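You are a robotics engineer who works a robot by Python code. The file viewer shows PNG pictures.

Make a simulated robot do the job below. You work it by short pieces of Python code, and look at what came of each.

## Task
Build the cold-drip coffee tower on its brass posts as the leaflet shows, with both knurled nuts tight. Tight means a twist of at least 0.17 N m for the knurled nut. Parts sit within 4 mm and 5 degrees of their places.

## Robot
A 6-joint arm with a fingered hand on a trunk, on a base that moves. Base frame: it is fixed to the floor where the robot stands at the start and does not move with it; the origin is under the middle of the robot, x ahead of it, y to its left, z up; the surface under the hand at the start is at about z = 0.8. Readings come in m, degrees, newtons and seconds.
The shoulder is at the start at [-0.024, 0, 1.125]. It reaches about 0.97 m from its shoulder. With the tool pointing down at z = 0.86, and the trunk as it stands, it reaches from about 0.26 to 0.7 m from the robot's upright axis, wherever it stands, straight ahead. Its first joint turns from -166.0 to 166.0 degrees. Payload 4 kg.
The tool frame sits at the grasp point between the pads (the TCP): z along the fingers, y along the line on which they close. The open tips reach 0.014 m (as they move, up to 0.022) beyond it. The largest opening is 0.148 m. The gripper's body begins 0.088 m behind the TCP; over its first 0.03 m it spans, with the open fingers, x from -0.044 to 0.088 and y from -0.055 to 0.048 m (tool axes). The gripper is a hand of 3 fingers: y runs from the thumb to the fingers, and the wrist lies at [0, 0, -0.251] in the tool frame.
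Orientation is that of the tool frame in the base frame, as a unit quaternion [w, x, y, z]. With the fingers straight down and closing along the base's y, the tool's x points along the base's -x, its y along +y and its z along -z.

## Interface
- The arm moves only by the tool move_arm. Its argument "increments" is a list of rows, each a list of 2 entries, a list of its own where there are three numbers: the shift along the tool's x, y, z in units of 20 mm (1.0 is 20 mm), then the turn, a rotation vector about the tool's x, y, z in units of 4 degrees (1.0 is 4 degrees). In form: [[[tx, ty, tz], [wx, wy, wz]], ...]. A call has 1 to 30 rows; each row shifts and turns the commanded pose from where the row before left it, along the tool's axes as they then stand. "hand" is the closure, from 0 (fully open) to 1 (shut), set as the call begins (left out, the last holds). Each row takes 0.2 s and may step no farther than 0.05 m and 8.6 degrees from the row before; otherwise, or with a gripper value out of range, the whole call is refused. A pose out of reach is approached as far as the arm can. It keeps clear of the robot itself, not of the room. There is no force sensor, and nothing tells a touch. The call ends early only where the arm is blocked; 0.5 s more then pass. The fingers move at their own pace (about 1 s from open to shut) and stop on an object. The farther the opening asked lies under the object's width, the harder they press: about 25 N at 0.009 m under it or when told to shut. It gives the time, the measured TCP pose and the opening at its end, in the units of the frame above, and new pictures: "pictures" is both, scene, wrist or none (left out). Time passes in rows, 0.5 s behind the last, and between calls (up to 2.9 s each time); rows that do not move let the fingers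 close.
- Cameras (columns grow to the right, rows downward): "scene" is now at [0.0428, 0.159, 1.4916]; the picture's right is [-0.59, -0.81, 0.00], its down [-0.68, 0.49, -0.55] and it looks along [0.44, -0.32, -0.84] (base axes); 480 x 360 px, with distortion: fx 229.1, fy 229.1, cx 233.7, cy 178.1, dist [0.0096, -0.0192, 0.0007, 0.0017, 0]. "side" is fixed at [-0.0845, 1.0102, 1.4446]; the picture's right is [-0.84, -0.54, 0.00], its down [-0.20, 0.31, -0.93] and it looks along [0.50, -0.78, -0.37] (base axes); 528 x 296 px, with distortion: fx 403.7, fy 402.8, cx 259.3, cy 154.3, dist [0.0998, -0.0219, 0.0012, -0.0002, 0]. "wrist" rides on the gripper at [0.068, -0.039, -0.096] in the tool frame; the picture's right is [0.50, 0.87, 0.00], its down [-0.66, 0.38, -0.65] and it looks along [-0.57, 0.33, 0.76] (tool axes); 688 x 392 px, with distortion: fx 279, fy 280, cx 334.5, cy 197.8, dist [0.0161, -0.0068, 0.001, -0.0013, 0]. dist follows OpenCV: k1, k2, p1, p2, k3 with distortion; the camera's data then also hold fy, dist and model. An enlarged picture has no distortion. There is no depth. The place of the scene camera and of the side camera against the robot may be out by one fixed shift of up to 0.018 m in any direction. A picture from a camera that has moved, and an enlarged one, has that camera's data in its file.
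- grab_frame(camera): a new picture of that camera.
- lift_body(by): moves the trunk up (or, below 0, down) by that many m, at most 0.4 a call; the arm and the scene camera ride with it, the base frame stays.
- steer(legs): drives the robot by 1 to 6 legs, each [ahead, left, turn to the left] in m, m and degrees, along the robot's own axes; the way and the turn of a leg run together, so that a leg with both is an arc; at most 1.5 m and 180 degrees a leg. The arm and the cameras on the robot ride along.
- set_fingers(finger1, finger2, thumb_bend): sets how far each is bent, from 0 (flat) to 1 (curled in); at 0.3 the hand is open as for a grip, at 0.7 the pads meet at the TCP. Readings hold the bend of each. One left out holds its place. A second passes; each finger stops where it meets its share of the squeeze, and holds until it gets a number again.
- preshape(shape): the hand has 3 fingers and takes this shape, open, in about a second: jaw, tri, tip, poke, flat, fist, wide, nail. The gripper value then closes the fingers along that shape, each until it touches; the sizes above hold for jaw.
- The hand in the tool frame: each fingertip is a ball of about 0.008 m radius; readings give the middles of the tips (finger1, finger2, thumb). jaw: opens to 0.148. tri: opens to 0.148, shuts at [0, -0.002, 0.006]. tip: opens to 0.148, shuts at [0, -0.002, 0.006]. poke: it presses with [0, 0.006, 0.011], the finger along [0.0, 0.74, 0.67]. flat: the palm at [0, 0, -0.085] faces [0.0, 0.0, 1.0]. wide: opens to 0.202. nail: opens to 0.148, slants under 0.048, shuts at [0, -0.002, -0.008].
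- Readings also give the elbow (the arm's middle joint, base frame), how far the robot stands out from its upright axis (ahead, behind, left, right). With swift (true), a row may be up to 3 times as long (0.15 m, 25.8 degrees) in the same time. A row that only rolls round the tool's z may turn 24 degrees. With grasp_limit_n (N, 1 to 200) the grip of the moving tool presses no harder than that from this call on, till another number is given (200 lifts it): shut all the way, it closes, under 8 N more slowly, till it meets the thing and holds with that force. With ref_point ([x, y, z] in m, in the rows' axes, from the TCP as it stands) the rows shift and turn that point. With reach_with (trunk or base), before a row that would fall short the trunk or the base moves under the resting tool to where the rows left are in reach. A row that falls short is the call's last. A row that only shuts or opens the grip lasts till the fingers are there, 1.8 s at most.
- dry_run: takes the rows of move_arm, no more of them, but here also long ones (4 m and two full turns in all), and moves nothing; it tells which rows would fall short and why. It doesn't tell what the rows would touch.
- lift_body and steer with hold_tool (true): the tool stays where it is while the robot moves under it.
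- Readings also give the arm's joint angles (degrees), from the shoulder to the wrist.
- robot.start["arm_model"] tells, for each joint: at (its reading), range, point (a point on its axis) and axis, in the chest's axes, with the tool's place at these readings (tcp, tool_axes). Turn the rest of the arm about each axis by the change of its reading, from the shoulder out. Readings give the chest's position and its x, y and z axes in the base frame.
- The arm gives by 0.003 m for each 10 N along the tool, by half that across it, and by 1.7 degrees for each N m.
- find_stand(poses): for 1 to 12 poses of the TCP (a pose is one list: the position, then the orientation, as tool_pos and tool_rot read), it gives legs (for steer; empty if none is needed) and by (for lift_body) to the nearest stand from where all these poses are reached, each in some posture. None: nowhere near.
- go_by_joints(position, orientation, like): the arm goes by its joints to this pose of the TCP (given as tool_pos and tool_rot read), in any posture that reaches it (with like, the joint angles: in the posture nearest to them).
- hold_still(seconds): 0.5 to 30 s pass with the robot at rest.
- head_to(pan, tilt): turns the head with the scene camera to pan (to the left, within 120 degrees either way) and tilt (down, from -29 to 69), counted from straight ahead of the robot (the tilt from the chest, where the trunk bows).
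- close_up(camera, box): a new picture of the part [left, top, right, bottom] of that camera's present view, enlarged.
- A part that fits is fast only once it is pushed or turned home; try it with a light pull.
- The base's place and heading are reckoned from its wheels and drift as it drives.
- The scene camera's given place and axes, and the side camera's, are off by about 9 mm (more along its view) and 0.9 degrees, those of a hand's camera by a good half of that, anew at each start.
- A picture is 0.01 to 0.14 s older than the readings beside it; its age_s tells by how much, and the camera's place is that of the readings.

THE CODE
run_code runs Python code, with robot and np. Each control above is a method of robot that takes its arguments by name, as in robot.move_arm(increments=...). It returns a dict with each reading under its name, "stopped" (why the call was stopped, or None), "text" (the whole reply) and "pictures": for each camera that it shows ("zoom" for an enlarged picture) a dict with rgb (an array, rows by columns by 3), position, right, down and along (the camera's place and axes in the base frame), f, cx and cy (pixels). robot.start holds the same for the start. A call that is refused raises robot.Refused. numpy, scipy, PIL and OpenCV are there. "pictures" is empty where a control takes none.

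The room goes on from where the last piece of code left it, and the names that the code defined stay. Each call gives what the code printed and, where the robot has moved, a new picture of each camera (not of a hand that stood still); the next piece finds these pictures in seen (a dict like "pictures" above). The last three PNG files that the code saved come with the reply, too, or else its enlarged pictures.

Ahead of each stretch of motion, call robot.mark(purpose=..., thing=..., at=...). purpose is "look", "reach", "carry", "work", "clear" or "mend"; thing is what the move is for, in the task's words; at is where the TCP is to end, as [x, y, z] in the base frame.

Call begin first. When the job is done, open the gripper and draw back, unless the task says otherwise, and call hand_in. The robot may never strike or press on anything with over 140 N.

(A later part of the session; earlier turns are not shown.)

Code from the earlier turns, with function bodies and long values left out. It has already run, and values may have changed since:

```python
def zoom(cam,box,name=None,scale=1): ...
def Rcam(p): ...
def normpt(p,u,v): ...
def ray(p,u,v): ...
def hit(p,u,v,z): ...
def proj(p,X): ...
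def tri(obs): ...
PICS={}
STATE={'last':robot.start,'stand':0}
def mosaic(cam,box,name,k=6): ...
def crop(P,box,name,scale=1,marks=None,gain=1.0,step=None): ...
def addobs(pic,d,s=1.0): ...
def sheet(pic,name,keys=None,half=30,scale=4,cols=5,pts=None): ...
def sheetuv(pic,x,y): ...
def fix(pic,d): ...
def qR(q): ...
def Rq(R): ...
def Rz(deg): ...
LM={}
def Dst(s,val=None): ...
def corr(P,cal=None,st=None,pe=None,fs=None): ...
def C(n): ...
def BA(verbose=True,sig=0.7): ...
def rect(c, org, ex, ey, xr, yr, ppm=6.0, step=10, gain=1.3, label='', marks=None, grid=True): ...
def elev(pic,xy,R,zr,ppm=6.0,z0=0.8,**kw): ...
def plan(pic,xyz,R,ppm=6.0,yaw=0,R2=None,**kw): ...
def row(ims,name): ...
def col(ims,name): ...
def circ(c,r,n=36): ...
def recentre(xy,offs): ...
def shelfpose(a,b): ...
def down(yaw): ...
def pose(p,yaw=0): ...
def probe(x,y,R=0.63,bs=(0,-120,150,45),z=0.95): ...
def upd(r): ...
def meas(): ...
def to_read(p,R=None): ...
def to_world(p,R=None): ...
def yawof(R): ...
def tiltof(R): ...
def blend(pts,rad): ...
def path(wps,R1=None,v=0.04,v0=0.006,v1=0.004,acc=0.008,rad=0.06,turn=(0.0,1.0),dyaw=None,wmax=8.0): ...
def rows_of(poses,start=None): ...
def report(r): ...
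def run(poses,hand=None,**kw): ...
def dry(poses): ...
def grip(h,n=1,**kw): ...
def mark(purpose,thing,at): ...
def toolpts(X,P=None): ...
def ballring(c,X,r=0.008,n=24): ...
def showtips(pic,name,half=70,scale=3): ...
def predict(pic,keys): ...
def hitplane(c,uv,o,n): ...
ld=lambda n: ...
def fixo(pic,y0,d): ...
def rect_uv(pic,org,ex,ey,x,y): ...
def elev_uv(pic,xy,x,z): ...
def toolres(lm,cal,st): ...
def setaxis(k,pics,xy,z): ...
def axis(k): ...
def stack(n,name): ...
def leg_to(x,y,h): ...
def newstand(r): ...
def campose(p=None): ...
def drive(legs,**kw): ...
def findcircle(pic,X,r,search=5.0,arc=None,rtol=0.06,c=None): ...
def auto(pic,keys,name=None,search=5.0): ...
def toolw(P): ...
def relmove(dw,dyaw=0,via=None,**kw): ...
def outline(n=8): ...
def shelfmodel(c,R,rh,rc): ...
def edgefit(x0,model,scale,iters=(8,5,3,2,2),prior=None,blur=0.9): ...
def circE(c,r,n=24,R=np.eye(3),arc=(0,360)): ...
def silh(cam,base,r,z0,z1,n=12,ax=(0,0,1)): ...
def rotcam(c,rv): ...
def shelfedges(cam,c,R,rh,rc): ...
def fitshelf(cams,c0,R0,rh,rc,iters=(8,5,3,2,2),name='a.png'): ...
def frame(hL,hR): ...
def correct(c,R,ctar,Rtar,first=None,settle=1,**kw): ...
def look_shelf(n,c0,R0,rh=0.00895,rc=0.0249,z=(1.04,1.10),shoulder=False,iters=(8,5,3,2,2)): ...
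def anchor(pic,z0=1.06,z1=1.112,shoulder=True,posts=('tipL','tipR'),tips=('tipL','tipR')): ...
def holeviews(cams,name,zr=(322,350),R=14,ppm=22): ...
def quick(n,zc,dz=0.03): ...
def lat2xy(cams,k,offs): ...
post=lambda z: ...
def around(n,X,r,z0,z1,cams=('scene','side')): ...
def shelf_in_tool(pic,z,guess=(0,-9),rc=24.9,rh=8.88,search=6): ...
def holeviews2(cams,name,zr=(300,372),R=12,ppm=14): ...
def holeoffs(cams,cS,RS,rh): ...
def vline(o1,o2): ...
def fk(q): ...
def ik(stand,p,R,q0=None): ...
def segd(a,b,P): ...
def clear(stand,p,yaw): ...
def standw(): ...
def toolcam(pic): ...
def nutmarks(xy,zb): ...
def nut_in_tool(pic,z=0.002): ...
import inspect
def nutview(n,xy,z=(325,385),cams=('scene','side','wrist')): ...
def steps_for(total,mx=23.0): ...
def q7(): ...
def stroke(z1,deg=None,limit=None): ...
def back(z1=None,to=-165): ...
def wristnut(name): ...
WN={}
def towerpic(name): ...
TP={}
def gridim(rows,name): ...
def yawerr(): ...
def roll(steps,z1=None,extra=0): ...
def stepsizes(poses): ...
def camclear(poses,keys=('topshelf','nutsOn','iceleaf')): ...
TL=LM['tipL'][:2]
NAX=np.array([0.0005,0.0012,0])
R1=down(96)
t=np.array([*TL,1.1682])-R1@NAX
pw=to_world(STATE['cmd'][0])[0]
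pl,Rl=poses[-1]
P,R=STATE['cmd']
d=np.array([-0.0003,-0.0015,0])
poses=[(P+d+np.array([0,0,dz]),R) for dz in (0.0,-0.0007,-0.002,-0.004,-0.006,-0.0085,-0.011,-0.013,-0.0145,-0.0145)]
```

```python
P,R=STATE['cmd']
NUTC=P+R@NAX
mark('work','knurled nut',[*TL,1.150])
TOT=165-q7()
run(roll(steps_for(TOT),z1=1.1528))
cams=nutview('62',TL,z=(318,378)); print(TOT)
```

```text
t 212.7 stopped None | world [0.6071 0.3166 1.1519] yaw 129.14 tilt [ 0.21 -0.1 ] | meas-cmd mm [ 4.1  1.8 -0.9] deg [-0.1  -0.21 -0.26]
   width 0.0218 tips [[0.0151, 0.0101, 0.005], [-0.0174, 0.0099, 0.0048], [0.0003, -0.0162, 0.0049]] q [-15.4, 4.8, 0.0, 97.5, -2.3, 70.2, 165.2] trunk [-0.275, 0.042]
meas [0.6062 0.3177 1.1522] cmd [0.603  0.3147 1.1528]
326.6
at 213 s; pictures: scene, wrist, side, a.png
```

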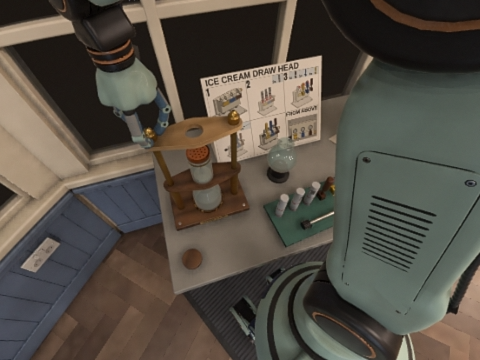

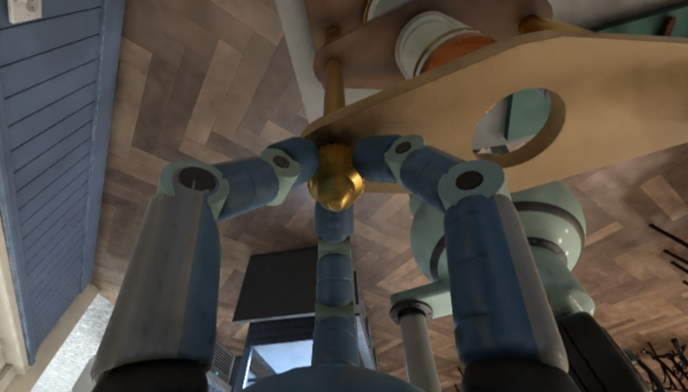

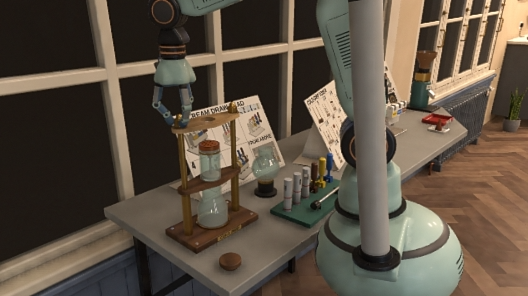

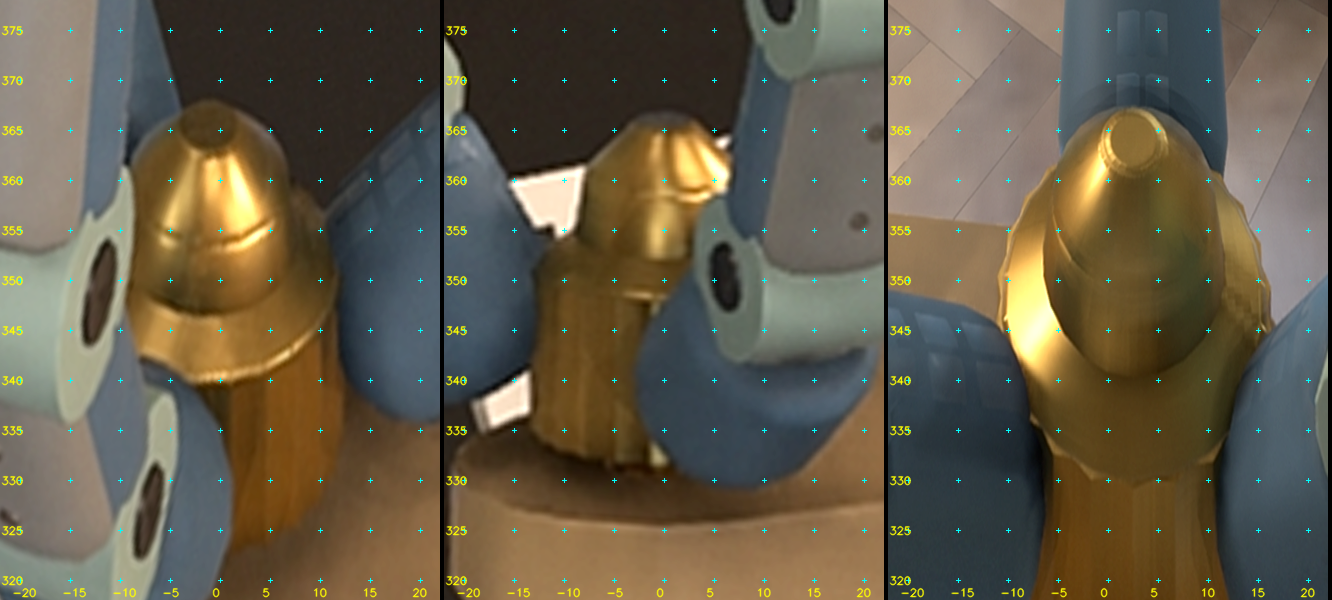

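```python
NAX=np.array([0.0,-0.0003,0])
back(1.1528)
a=wristnut('n2a')
TOT+=165-q7(); stroke(1.1518)
back(1.1518)
cams=nutview('63',TL,z=(318,378)); print(TOT)
```

```text
t 217.1 stopped None | world [0.6019 0.3153 1.1517] yaw 99.59 tilt [-0.16 -0.01] | meas-cmd mm [-0.2  1.8 -1.1] deg [-0.01  0.16 -0.01]
   width 0.035 tips [[0.0202, 0.0134, 0.0065], [-0.0209, 0.0128, 0.0063], [-0.0004, -0.0252, 0.0056]] q [-15.2, 4.6, 0.0, 97.8, -2.1, 70.4, -165.7] trunk [-0.275, 0.042]
t 221.2 stopped None | world [0.6044 0.3154 1.1494] yaw 128.73 tilt [0.26 0.01] | meas-cmd mm [ 2.2  2.  -2.4] deg [ 0.   -0.26 -0.17]
   width 0.0221 tips [[0.0128, 0.0063, 0.0045], [-0.0175, 0.0094, 0.0054], [-0.0003, -0.0175, 0.005]] q [-15.2, 4.6, 0.0, 98.2, -2.2, 69.6, 165.3] trunk [-0.275, 0.042]
t 225.6 stopped None | world [0.6022 0.3147 1.1501] yaw 99.51 tilt [-0.09  0.07] | meas-cmd mm [ 0.1  1.2 -1.7] deg [0.07 0.09 0.31]
   width 0.0344 tips [[0.0213, 0.0119, 0.0046], [-0.0222, 0.0128, 0.0055], [-0.0002, -0.0246, 0.006]] q [-15.1, 4.6, 0.0, 98.3, -1.9, 69.9, -165.5] trunk [-0.275, 0.042]
meas [0.6018 0.313  1.1502] cmd [0.6021 0.3135 1.1518]
657.3
at 226 s; pictures: scene, wrist, side, a.png
```

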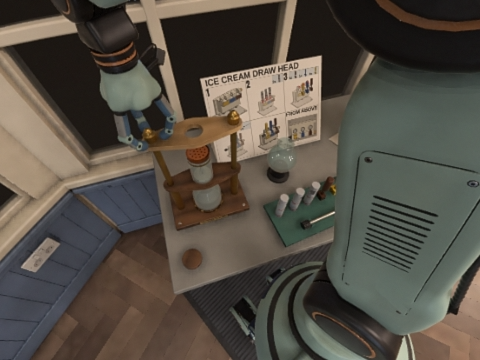

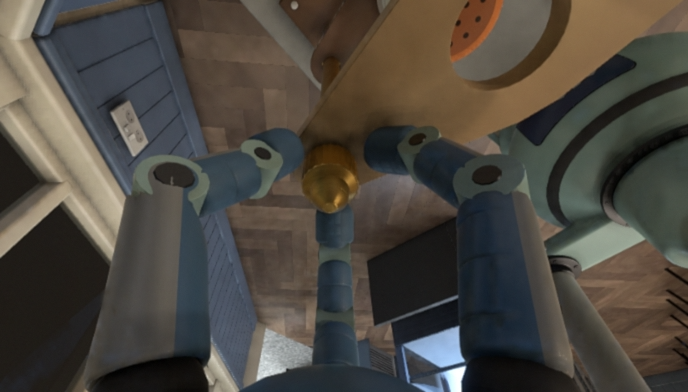

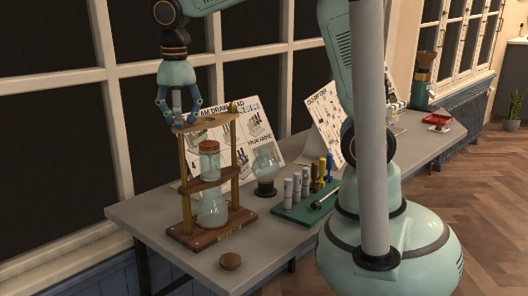

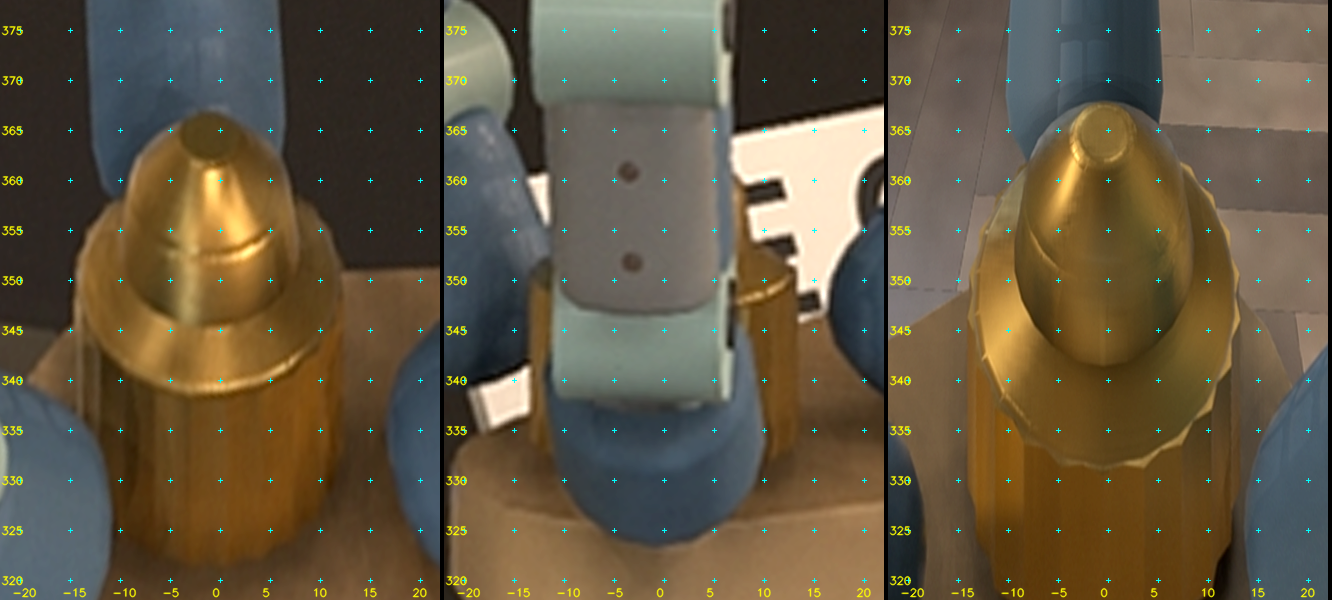

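```python
NUTC=NUTC+np.array([0.0008,0.0005,0])
TOT+=165-q7(); stroke(1.1512)
back(1.1515)
TOT+=165-q7(); stroke(1.151)
a=wristnut('n4b')
back(1.1513,to=-100)
cams=nutview('64',TL,z=(315,375)); print(TOT)
```

```text
t 229.7 stopped None | world [0.6057 0.3159 1.1473] yaw 128.32 tilt [ 0.1  -0.05] | meas-cmd mm [ 2.7  1.9 -3.9] deg [-0.05 -0.1  -0.38]
   width 0.0229 tips [[0.0139, 0.0074, 0.0051], [-0.0166, 0.0095, 0.0048], [0.0006, -0.017, 0.0055]] q [-15.2, 4.9, 0.0, 98.1, -2.2, 69.8, 165.7] trunk [-0.275, 0.042]
t 234.2 stopped None | world [0.6036 0.3177 1.1497] yaw 99.76 tilt [-0.03  0.32] | meas-cmd mm [ 0.7  3.7 -1.8] deg [0.32 0.03 0.36]
   width 0.0354 tips [[0.0223, 0.0124, 0.0058], [-0.0208, 0.0129, 0.0058], [-0.0001, -0.0254, 0.0055]] q [-15.2, 4.7, 0.0, 98.1, -1.9, 69.8, -165.8] trunk [-0.275, 0.042]
t 238.4 stopped None | world [0.6029 0.3157 1.1484] yaw 128.63 tilt [-0.16  0.2 ] | meas-cmd mm [-0.1  1.8 -2.6] deg [0.2  0.16 0.03]
   width 0.0239 tips [[0.0145, 0.008, 0.0057], [-0.0173, 0.0078, 0.0051], [0.0005, -0.0193, 0.0058]] q [-15.1, 4.6, 0.0, 98.4, -1.9, 69.6, 165.2] trunk [-0.275, 0.042]
t 242.2 stopped None | world [0.6037 0.3169 1.1499] yaw 33.89 tilt [ 0.07 -0.22] | meas-cmd mm [ 0.7  2.6 -1.4] deg [-0.22 -0.07  0.09]
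   width 0.0343 tips [[0.0214, 0.0121, 0.0052], [-0.0216, 0.0118, 0.0064], [0.0006, -0.0256, 0.0061]] q [-15.4, 4.8, 0.0, 98.0, -2.3, 69.9, -99.6] trunk [-0.275, 0.042]
meas [0.6045 0.317  1.1495] cmd [0.6031 0.3143 1.1513]
1318.6
at 242 s; pictures: scene, wrist, side, a.png
```

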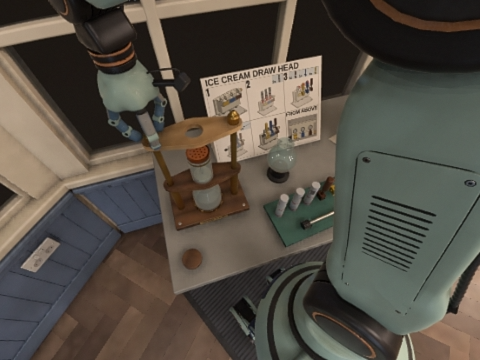

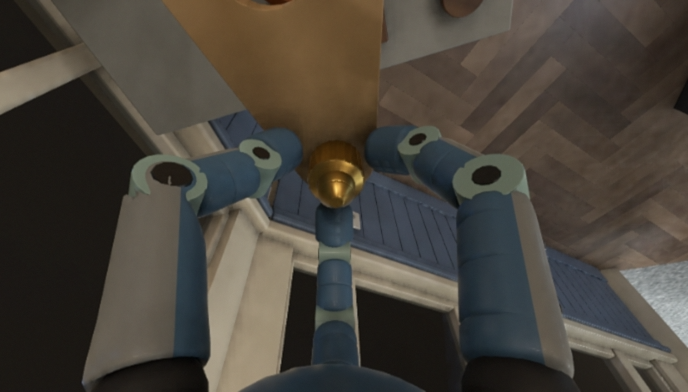

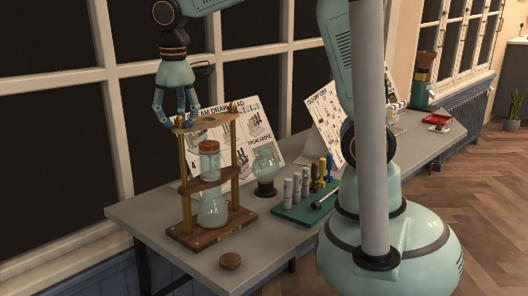

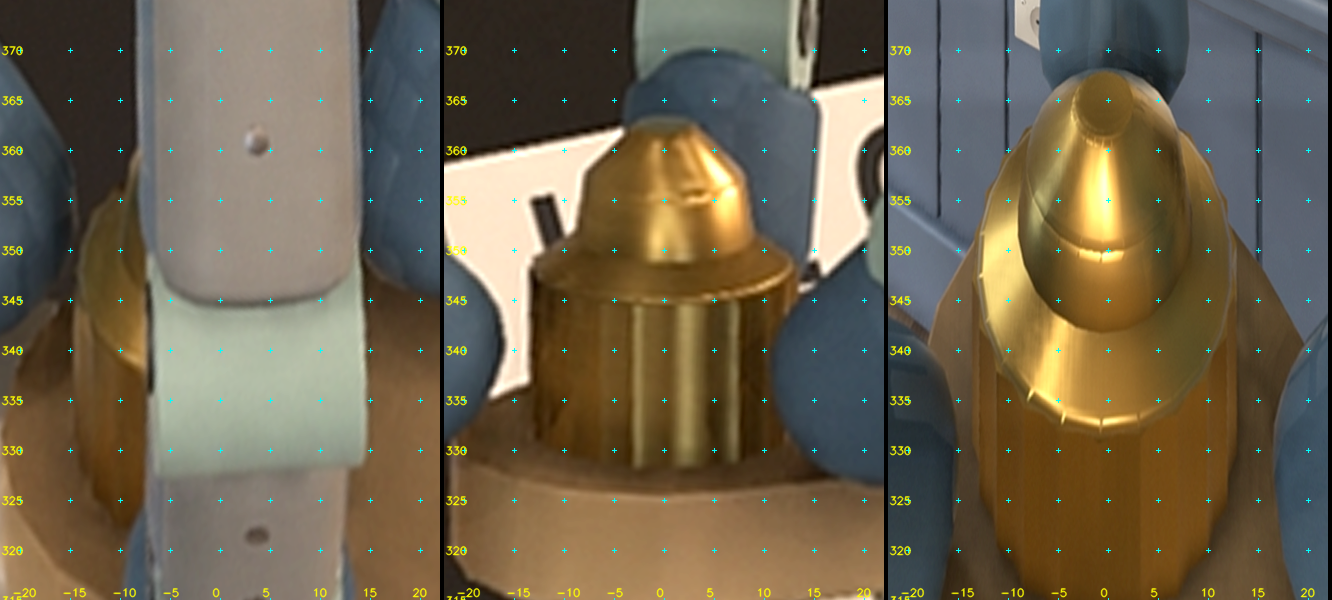

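```python
st_=[0]+steps_for(150,20)[:-1]+[12,10,8,7,7]
TOT+=sum(st_)
run(roll(st_,z1=1.151),hand=1.0,grasp_limit_n=25)
b=wristnut('n5b'); towerpic('h'); print(yawerr(),TOT)
gridim([[WN['s5b']['rgb'],b],[TP['g'],TP['h']]],'a.png')
```

```text
t 246.0 stopped None | world [0.6037 0.3176 1.1475] yaw -150.98 tilt [-0.33 -0.09] | meas-cmd mm [ 0.4  3.8 -3.5] deg [-0.09  0.33 -0.15]
   width 0.022 tips [[0.0152, 0.0079, 0.0046], [-0.0151, 0.0082, 0.0059], [0.0006, -0.0177, 0.0054]] q [-15.2, 5.0, 0.0, 98.0, -2.0, 70.0, 85.0] trunk [-0.275, 0.042]
[ 0.07 -0.17  0.16] 1503.225
at 246 s; pictures: scene, wrist, side, a.png
```

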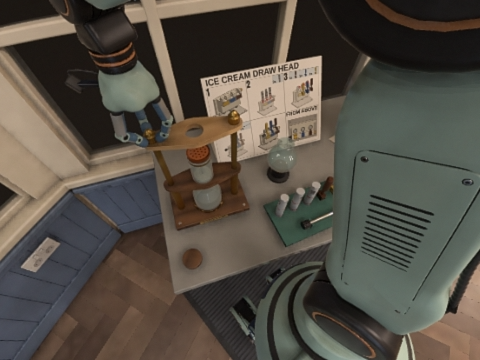

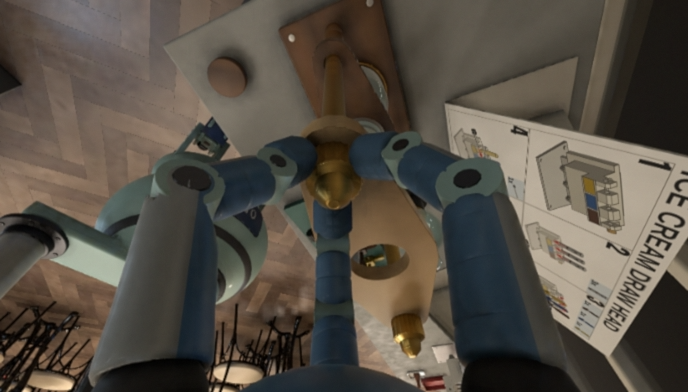

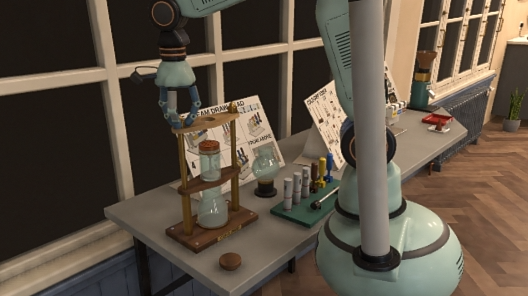

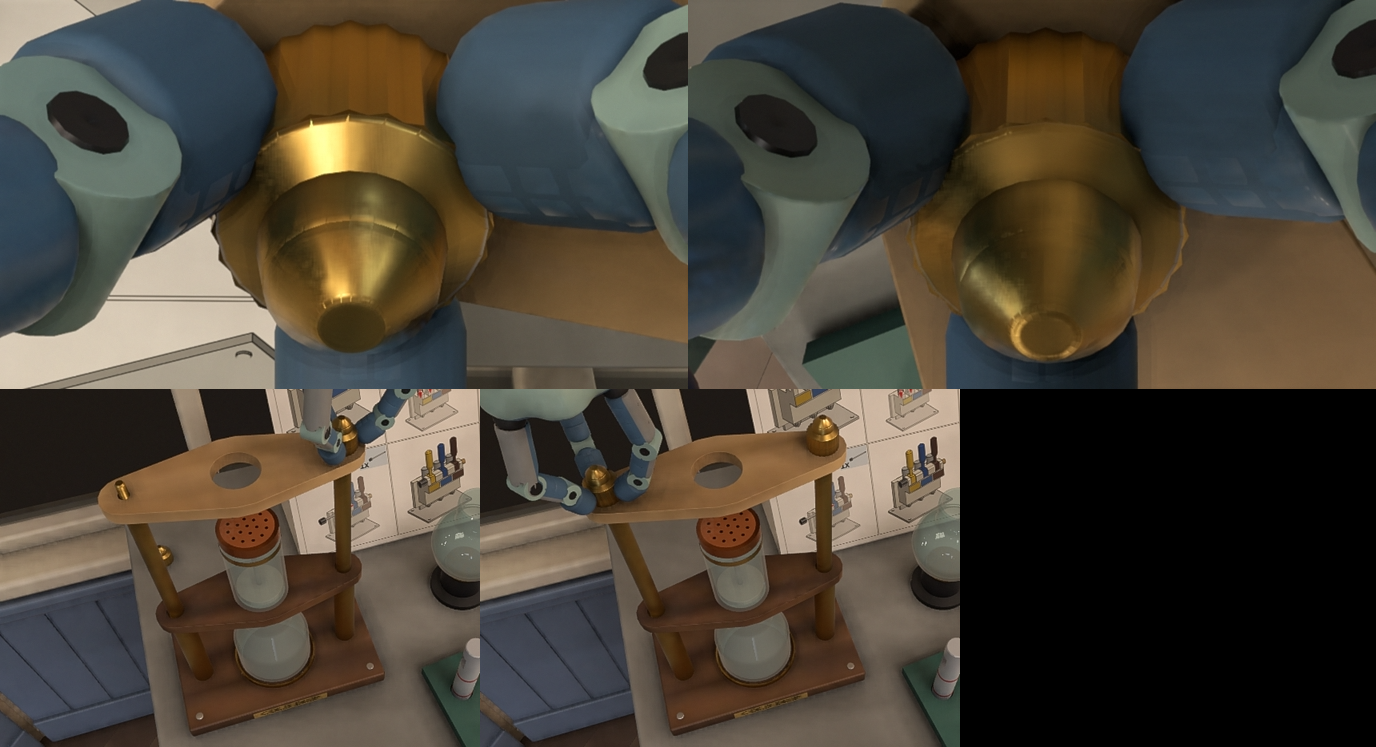

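```python
TOT+=22.5
run(roll(steps_for(22.5,7),z1=1.1515))
c=wristnut('n5c'); towerpic('i'); print(yawerr(),TOT)
gridim([[b,c],[TP['h'],TP['i']]],'a.png')
```

```text
t 247.3 stopped None | world [0.604  0.3176 1.1476] yaw -173.27 tilt [-0.11 -0.12] | meas-cmd mm [ 0.8  3.8 -3.9] deg [-0.12  0.11  0.06]
   width 0.022 tips [[0.0152, 0.0079, 0.0046], [-0.0163, 0.0076, 0.0064], [0.0002, -0.0171, 0.0049]] q [-15.3, 5.0, 0.0, 98.0, -2.1, 69.8, 107.4] trunk [-0.275, 0.042]
[-0.08 -0.09 -0.07] 1525.725
at 247 s; pictures: scene, wrist, side, a.png
```

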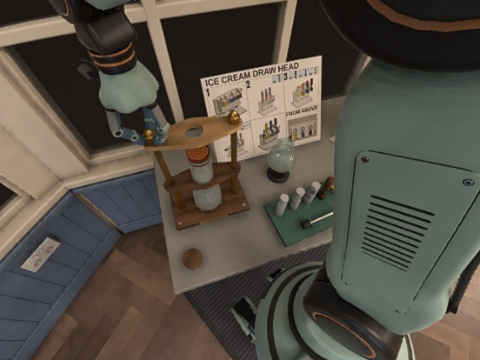

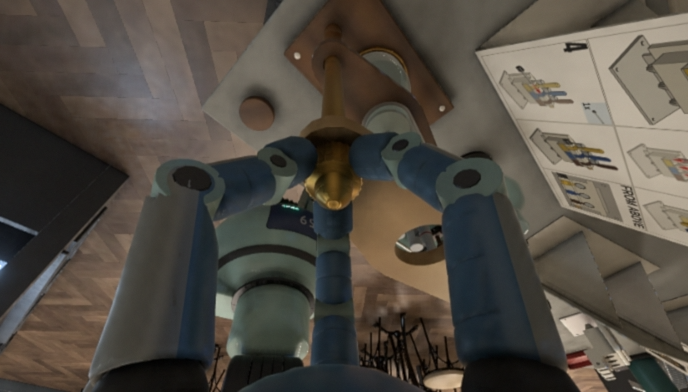

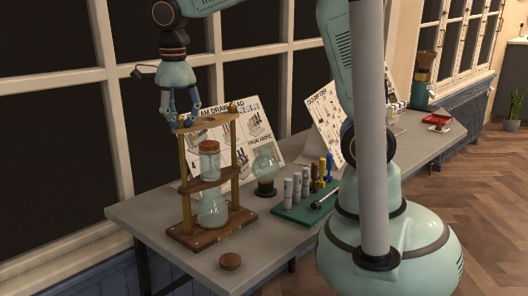

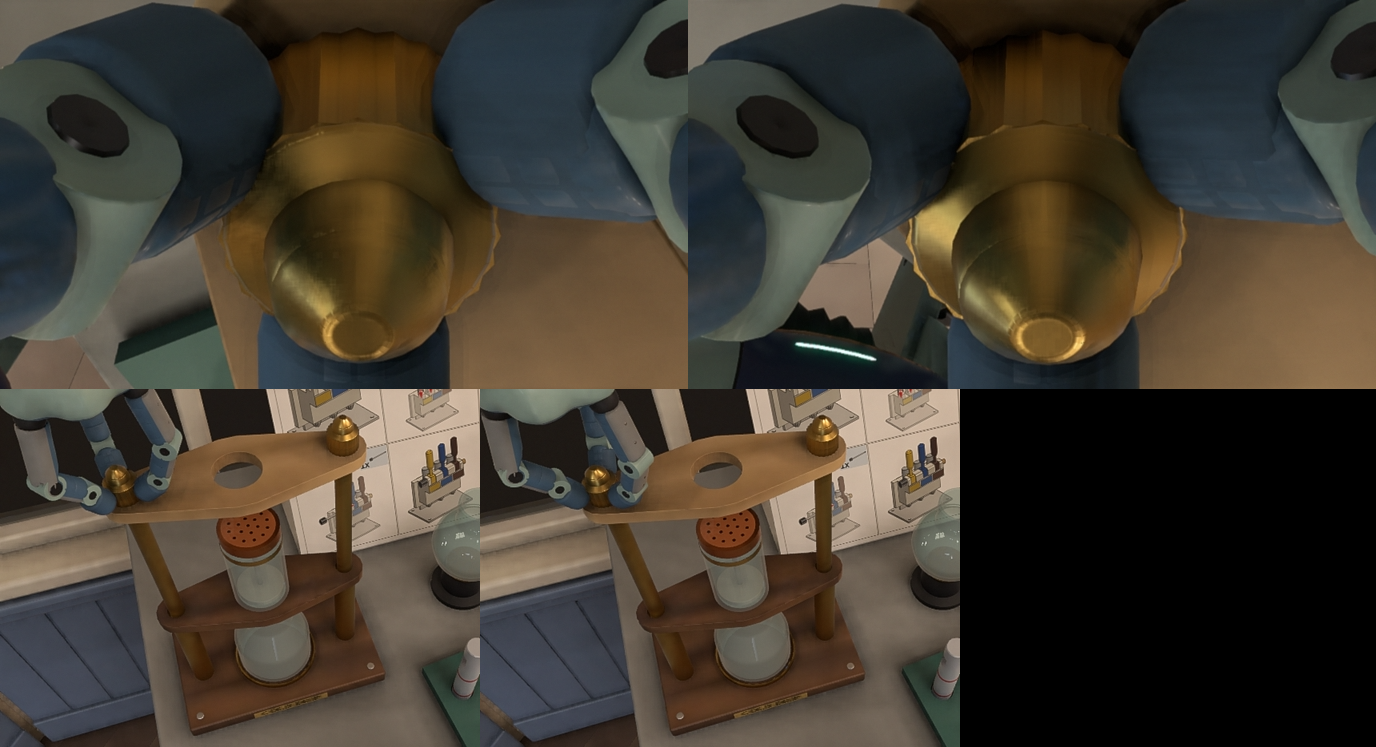

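```python
TOT+=22.5
run(roll(steps_for(22.5,7),z1=1.1515))
d=wristnut('n5d'); towerpic('j'); print(yawerr(),TOT)
gridim([[c,d],[TP['i'],TP['j']]],'a.png')
```

```text
t 248.5 stopped None | world [0.6039 0.3176 1.1476] yaw 164.68 tilt [-0.34  0.04] | meas-cmd mm [ 0.8  3.8 -3.9] deg [0.05 0.34 0.51]
   width 0.0222 tips [[0.0161, 0.0068, 0.0047], [-0.0156, 0.0101, 0.0056], [0.0002, -0.0171, 0.0049]] q [-15.2, 5.1, 0.0, 97.8, -1.9, 70.1, 129.4] trunk [-0.275, 0.042]
[-0.12 -0.28 -0.51] 1548.225
at 249 s; pictures: scene, wrist, side, a.png
```

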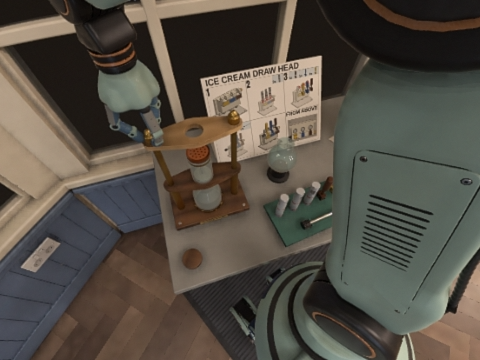

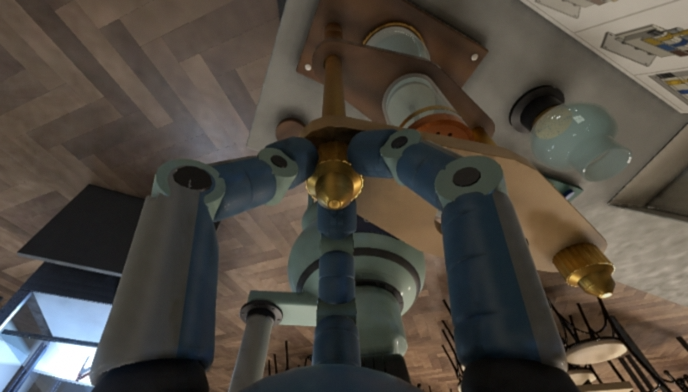

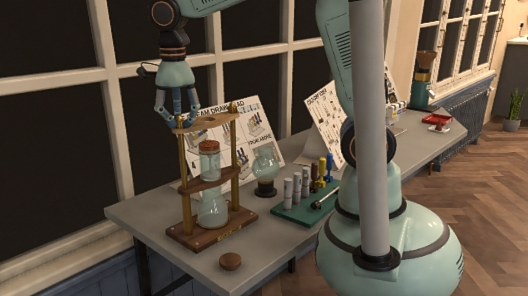

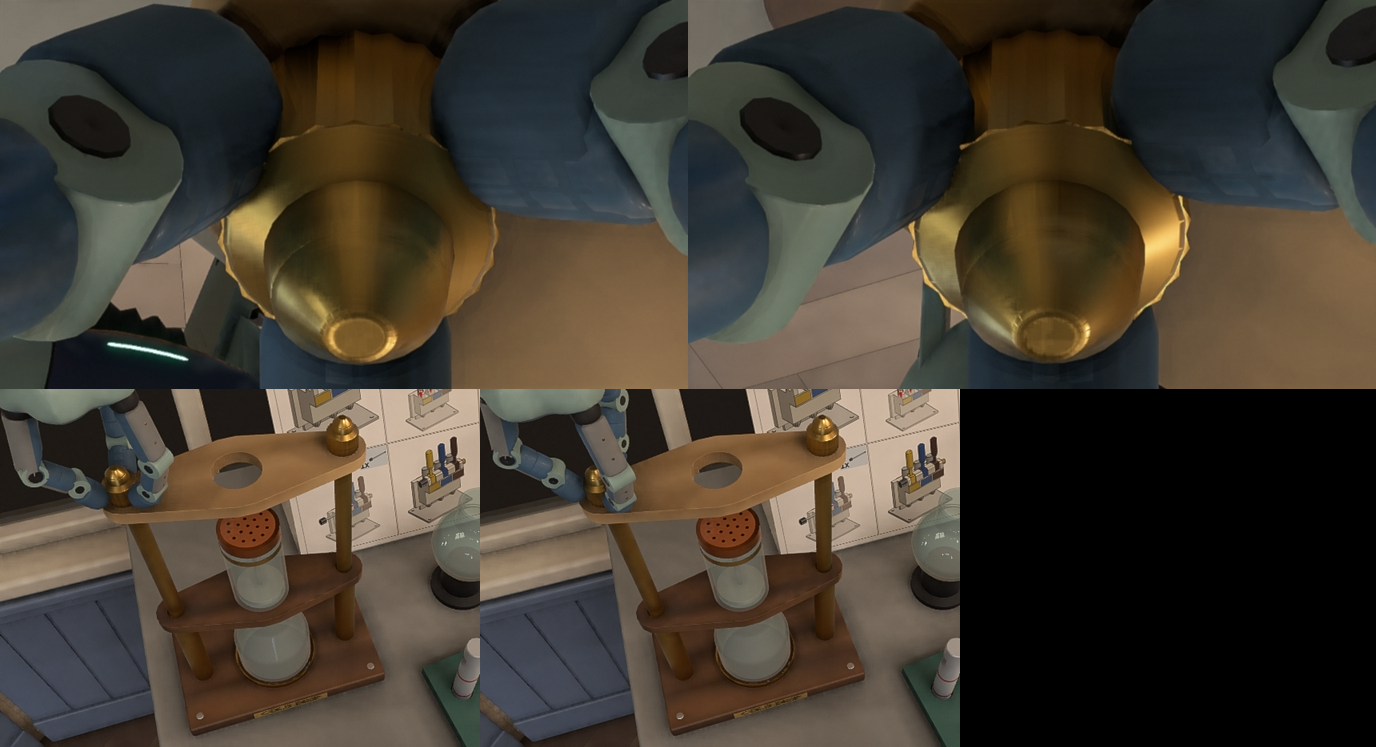

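```python
TOT+=5
run(roll([2.5,2.5],z1=1.1515))
e=wristnut('n5e'); towerpic('k'); print(yawerr(),TOT)
gridim([[d,e],[TP['j'],TP['k']]],'a.png')
```

```text
t 249.3 stopped None | world [0.6038 0.3176 1.1476] yaw 159.56 tilt [-0.19  0.27] | meas-cmd mm [ 0.7  3.8 -3.9] deg [0.27 0.18 0.38]
   width 0.0222 tips [[0.0161, 0.0068, 0.0047], [-0.0156, 0.0101, 0.0056], [0.0002, -0.0171, 0.0049]] q [-15.2, 4.7, 0.0, 98.3, -1.9, 69.5, 134.4] trunk [-0.275, 0.042]
[ 0.23 -0.08 -0.43] 1553.225
at 249 s; pictures: scene, wrist, side, a.png
```

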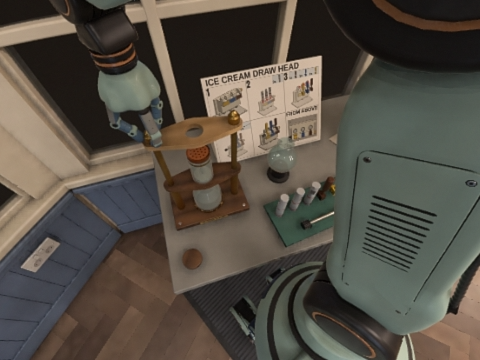

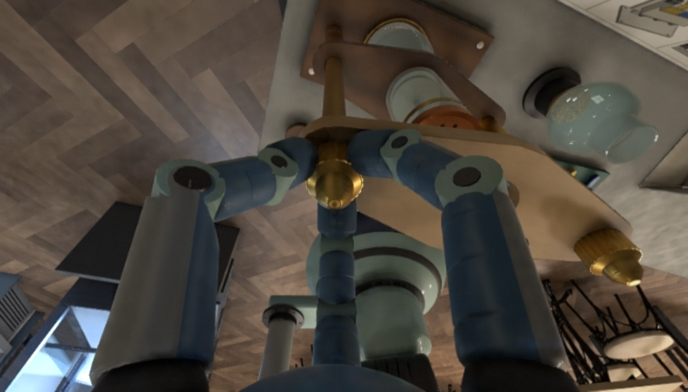

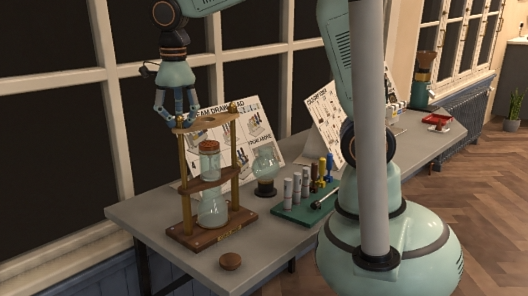

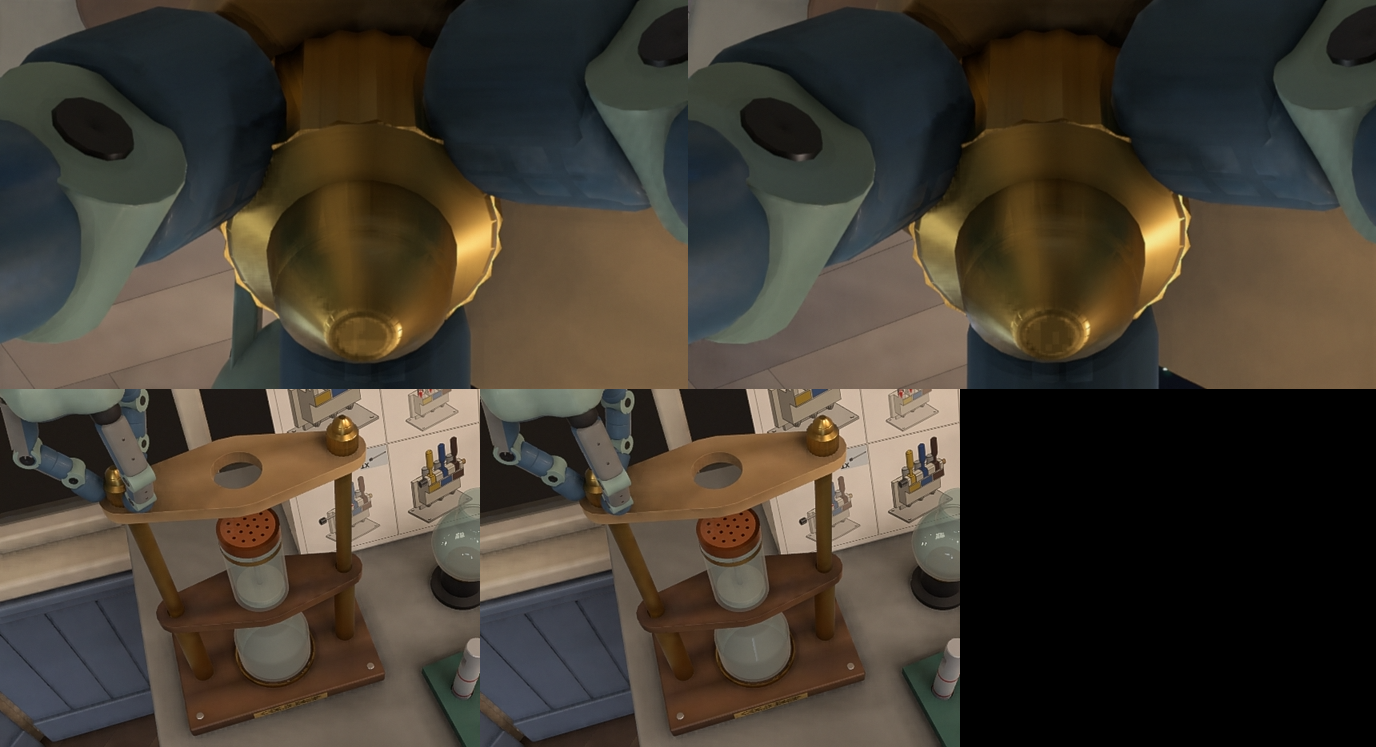

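```python
G=np.array([0.572,-0.041])
cg=around('65',G,0.06,0.795,0.98,cams=('scene','side','wrist'))
row([elev(c,G,60,(-10,190),ppm=3.8,step=10) for c in cg],'a.png')
LID=np.array([0.435,0.345])
cl=around('65l',LID,0.04,0.795,0.83,cams=('scene','side'))
row([elev(c,LID,40,(-30,60),ppm=6,step=10) for c in cl],'b.png')
print([k for k in LM])
```

```text
['SBL', 'SBR', 'SFL', 'SFR', 'cdTL', 'd1', 'd2', 'hb', 'hu', 'hy', 'iceTL', 'iceTR', 'knob', 'l1', 'l2', 'nut1', 'orange', 'p1', 'p2', 'p3', 'tipL', 'tipR', 'ia', 'ib', 'ic', 'iceBR', 'cdfoot', 'nut2']
at 249 s; pictures: a.png, b.png
```

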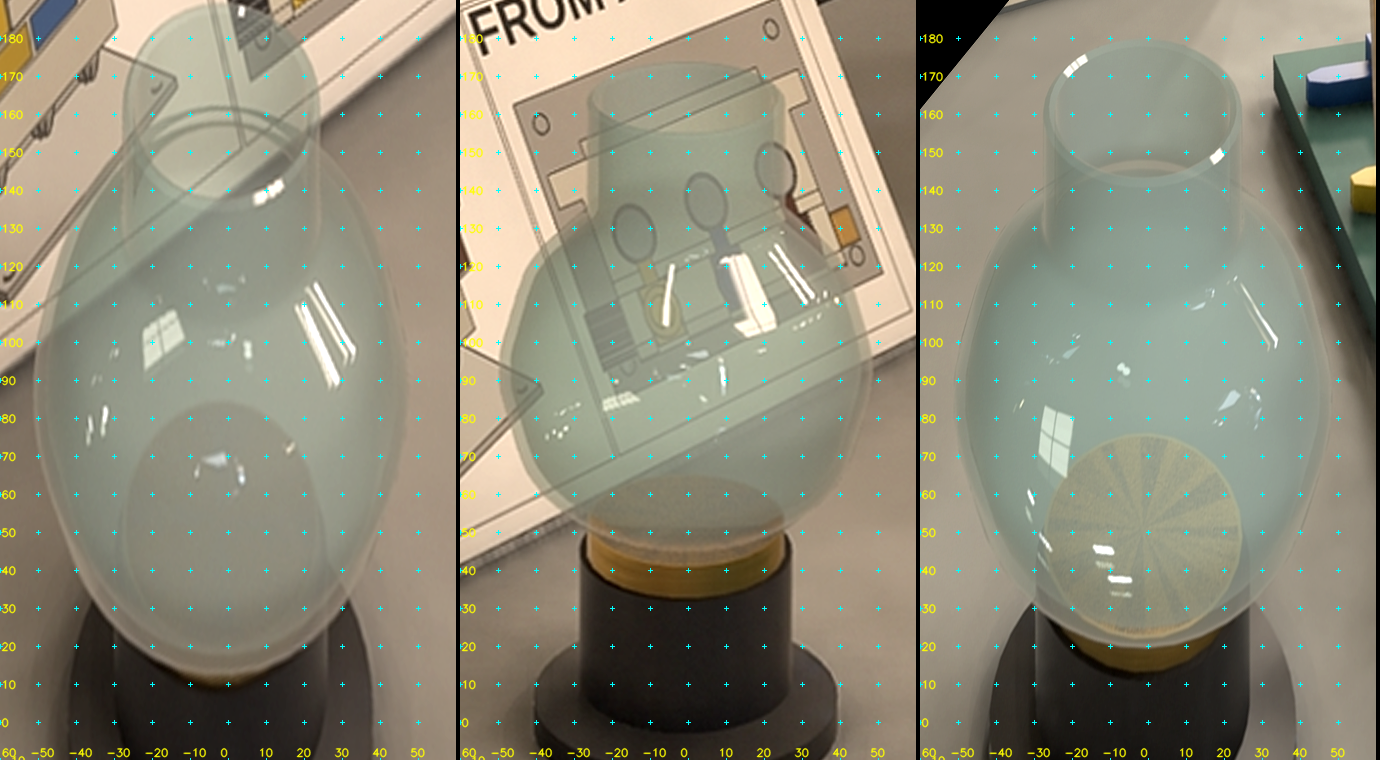

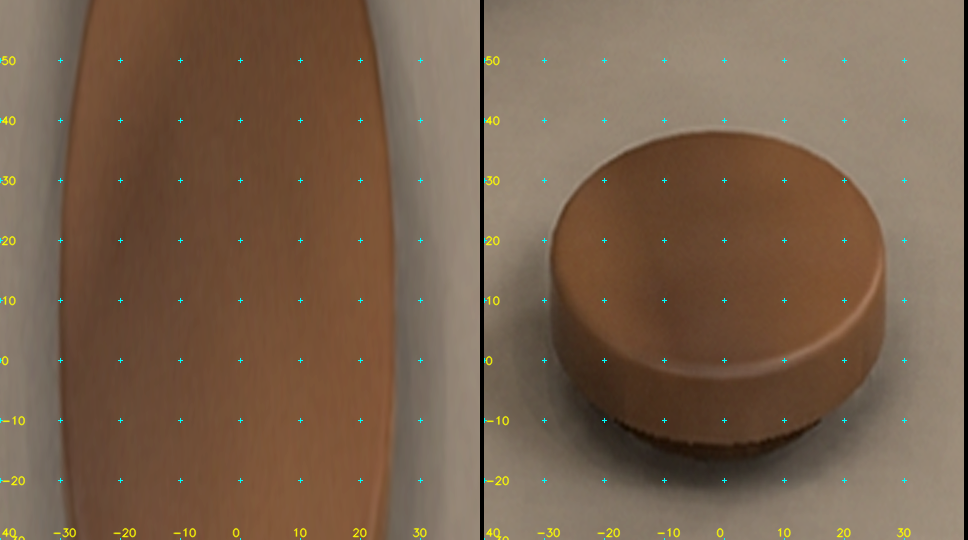

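```python
print([(k,PICS[k]['rgb'].shape) for k in PICS][:60])
import os; print(sorted(os.listdir('.'))[:80])
```

```text
[('sc0', (1711, 2569, 3)), ('sd0', (1260, 2026, 3)), ('wr0', (2345, 4118, 3)), ('sd0r', (874, 526, 3)), ('sd0h', (699, 544, 3)), ('sc1', (1089, 1454, 3)), ('sd1', (751, 597, 3)), ('wr1', (1671, 2102, 3)), ('sd1w', (508, 525, 3)), ('sc1w', (604, 488, 3)), ('sc2', (479, 482, 3)), ('sd2', (481, 526, 3)), ('wr2', (836, 1041, 3)), ('sc3', (420, 483, 3)), ('sd3', (508, 525, 3)), ('wr3', (776, 2099, 3)), ('sd4', (508, 525, 3)), ('sc4', (420, 483, 3)), ('wr4', (775, 2158, 3)), ('sd5', (508, 525, 3)), ('sd6', (508, 525, 3)), ('sc6', (420, 483, 3)), ('wr6', (1671, 2220, 3)), ('wr7', (1233, 1840, 3)), ('sc8', (871, 1504, 3)), ('wr8', (602, 2750, 3)), ('wr9', (716, 691, 3)), ('wr10', (835, 742, 3)), ('wr11', (835, 742, 3)), ('wr12', (815, 742, 3)), ('wr13', (815, 742, 3)), ('sc14', (395, 761, 3)), ('sd14', (293, 524, 3)), ('wr14', (815, 742, 3)), ('sc15', (375, 679, 3)), ('sd15', (438, 534, 3)), ('sc16', (364, 644, 3)), ('sd16', (294, 524, 3)), ('sc17', (364, 644, 3)), ('sd17', (294, 524, 3)), ('sc18', (364, 644, 3)), ('sd18', (294, 524, 3)), ('sc18c', (380, 510, 3)), ('sd18c', (299, 523, 3)), ('sd18s', (300, 535, 3)), ('sc19', (360, 543, 3)), ('sd19', (312, 535, 3)), ('sc20', (360, 543, 3)), ('sd20', (312, 535, 3)), ('sc21', (911, 705, 3)), ('sc21b', (361, 485, 3)), ('wr21', (895, 1353, 3)), ('sd21', (418, 524, 3)), ('wr22', (686, 692, 3)), ('sc23', (359, 482, 3)), ('sd23', (366, 534, 3)), ('wr23', (1049, 930, 3)), ('sc24', (359, 482, 3)), ('sd24', (348, 534, 3)), ('wr25', (715, 690, 3))]
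['.link', '.mark', '.new', '.shown', 'a.png', 'b.png', 'c.png', 'now.json', 'pics', 'printed.txt']
at 249 s; pictures: none, as the robot has not moved
```

```python
from PIL import Image
im=PICS['sc0']['rgb']; Image.fromarray(im).resize((im.shape[1]//2,im.shape[0]//2)).save('a.png')
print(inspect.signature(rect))
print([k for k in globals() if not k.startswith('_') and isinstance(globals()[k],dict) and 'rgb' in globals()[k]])
```

```text
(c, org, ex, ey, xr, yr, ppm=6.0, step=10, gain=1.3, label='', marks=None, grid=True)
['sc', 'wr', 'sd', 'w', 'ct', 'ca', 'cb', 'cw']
at 249 s; pictures: a.png
```

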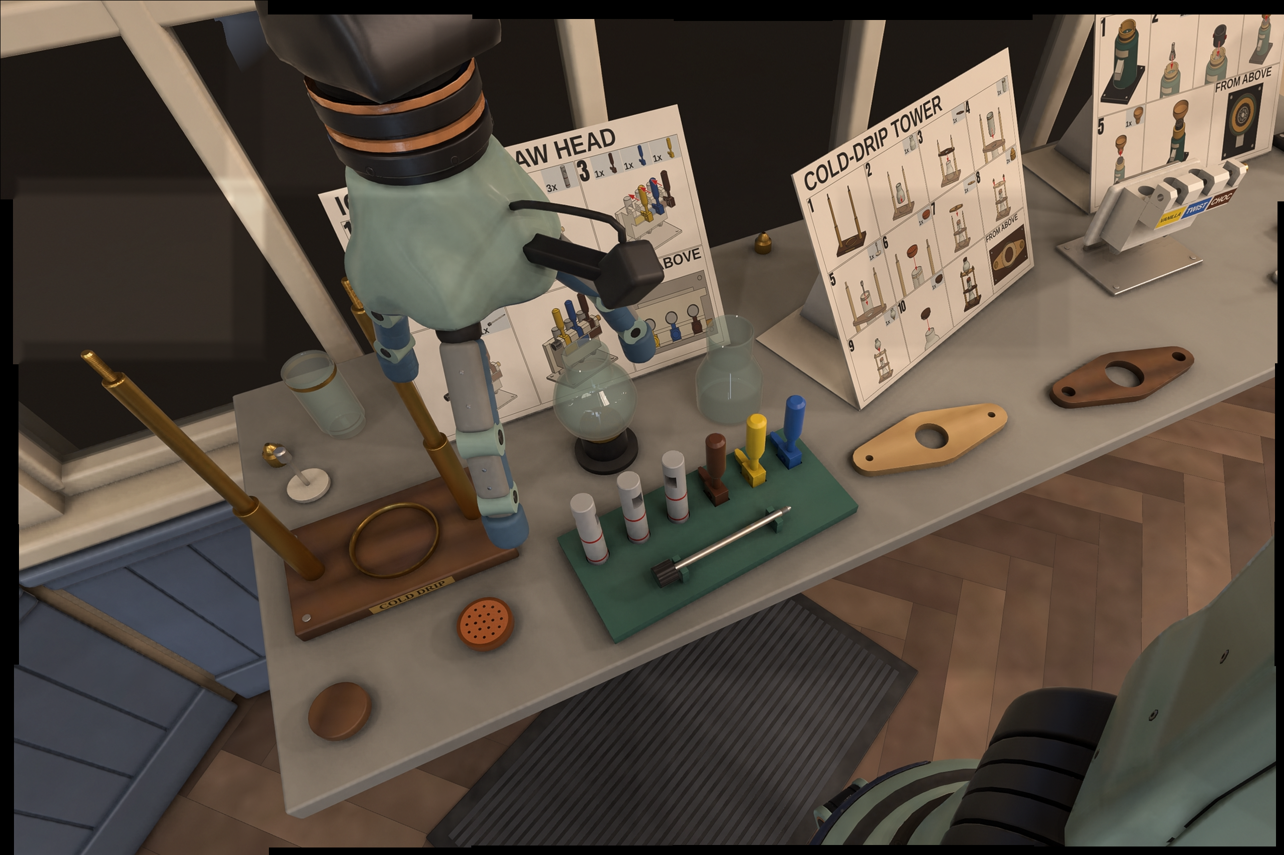

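```python
G=np.array([0.573,-0.0414])
P,R=STATE['cmd']; pw=to_world(P)[0]
mark('clear','knurled nut',[pw[0],pw[1],1.19])
run([(P,R)]+path([pw+np.array([0,0,0.036])],v=0.02,v1=0.015),hand=0.665,grasp_limit_n=15)
mark('reach','water globe',[*G,0.956])
poses=path([np.array([0.60,0.29,1.215]),np.array([0.575,0.06,1.215]),np.array([G[0],G[1],1.13]),np.array([G[0],G[1],1.0])],down(200),v=0.04,v0=0.012,rad=0.07,turn=(0.05,0.8))
print(len(poses),camclear(poses)); print([np.round(to_world(p)[0],3).tolist() for p,_ in poses])
r=run(poses+[poses[-1]],hand=0.46)
cg=around('66',G,0.06,0.90,1.02,cams=('scene','side','wrist'))
row([elev(c,G,55,(100,220),ppm=4,step=10) for c in cg]+[plan(cg[2],np.array([*G,0.963]),40,5)],'a.png')
print(to_world(campose()[0]))
```

```text
t 251.4 stopped None | world [0.6031 0.3154 1.1857] yaw 159.22 tilt [0.17 0.32] | meas-cmd mm [ 0.   1.6 -1.8] deg [ 0.32 -0.18  0.04]
   width 0.0489 tips [[0.028, 0.0167, 0.0061], [-0.0275, 0.0166, 0.0056], [0.0001, -0.0331, 0.0059]] q [-15.4, 3.6, 0.0, 93.4, -1.9, 75.4, 134.7] trunk [-0.275, 0.042]
17 [141, 150, 159, 171, 174, 163, 156, 151, 145, 139, 128, 117, 108, 103, 103, 102, 103]
[[0.602, 0.304, 1.198], [0.599, 0.284, 1.208], [0.596, 0.256, 1.213], [0.592, 0.22, 1.215], [0.588, 0.182, 1.215], [0.584, 0.145, 1.215], [0.58, 0.107, 1.214], [0.577, 0.071, 1.206], [0.575, 0.036, 1.191], [0.574, 0.006, 1.169], [0.573, -0.019, 1.141], [0.573, -0.035, 1.107], [0.573, -0.041, 1.072], [0.573, -0.041, 1.043], [0.573, -0.041, 1.022], [0.573, -0.041, 1.007], [0.573, -0.041, 1.0]]
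t 255.0 stopped None | world [ 0.5759 -0.0412  0.9966] yaw -159.99 tilt [-0.07 -0.25] | meas-cmd mm [ 2.9  0.2 -3.4] deg [-0.25  0.07  0.01]
   width 0.0794 tips [[0.0406, 0.0249, 0.006], [-0.0425, 0.0242, 0.0058], [0.0, -0.0478, 0.0062]] q [34.8, 13.4, 0.0, 115.2, 5.9, 45.2, 39.6] trunk [-0.275, 0.042]
(array([ 0.5759, -0.041 ,  0.9975]), None)
at 255 s; pictures: scene, wrist, side, a.png
```

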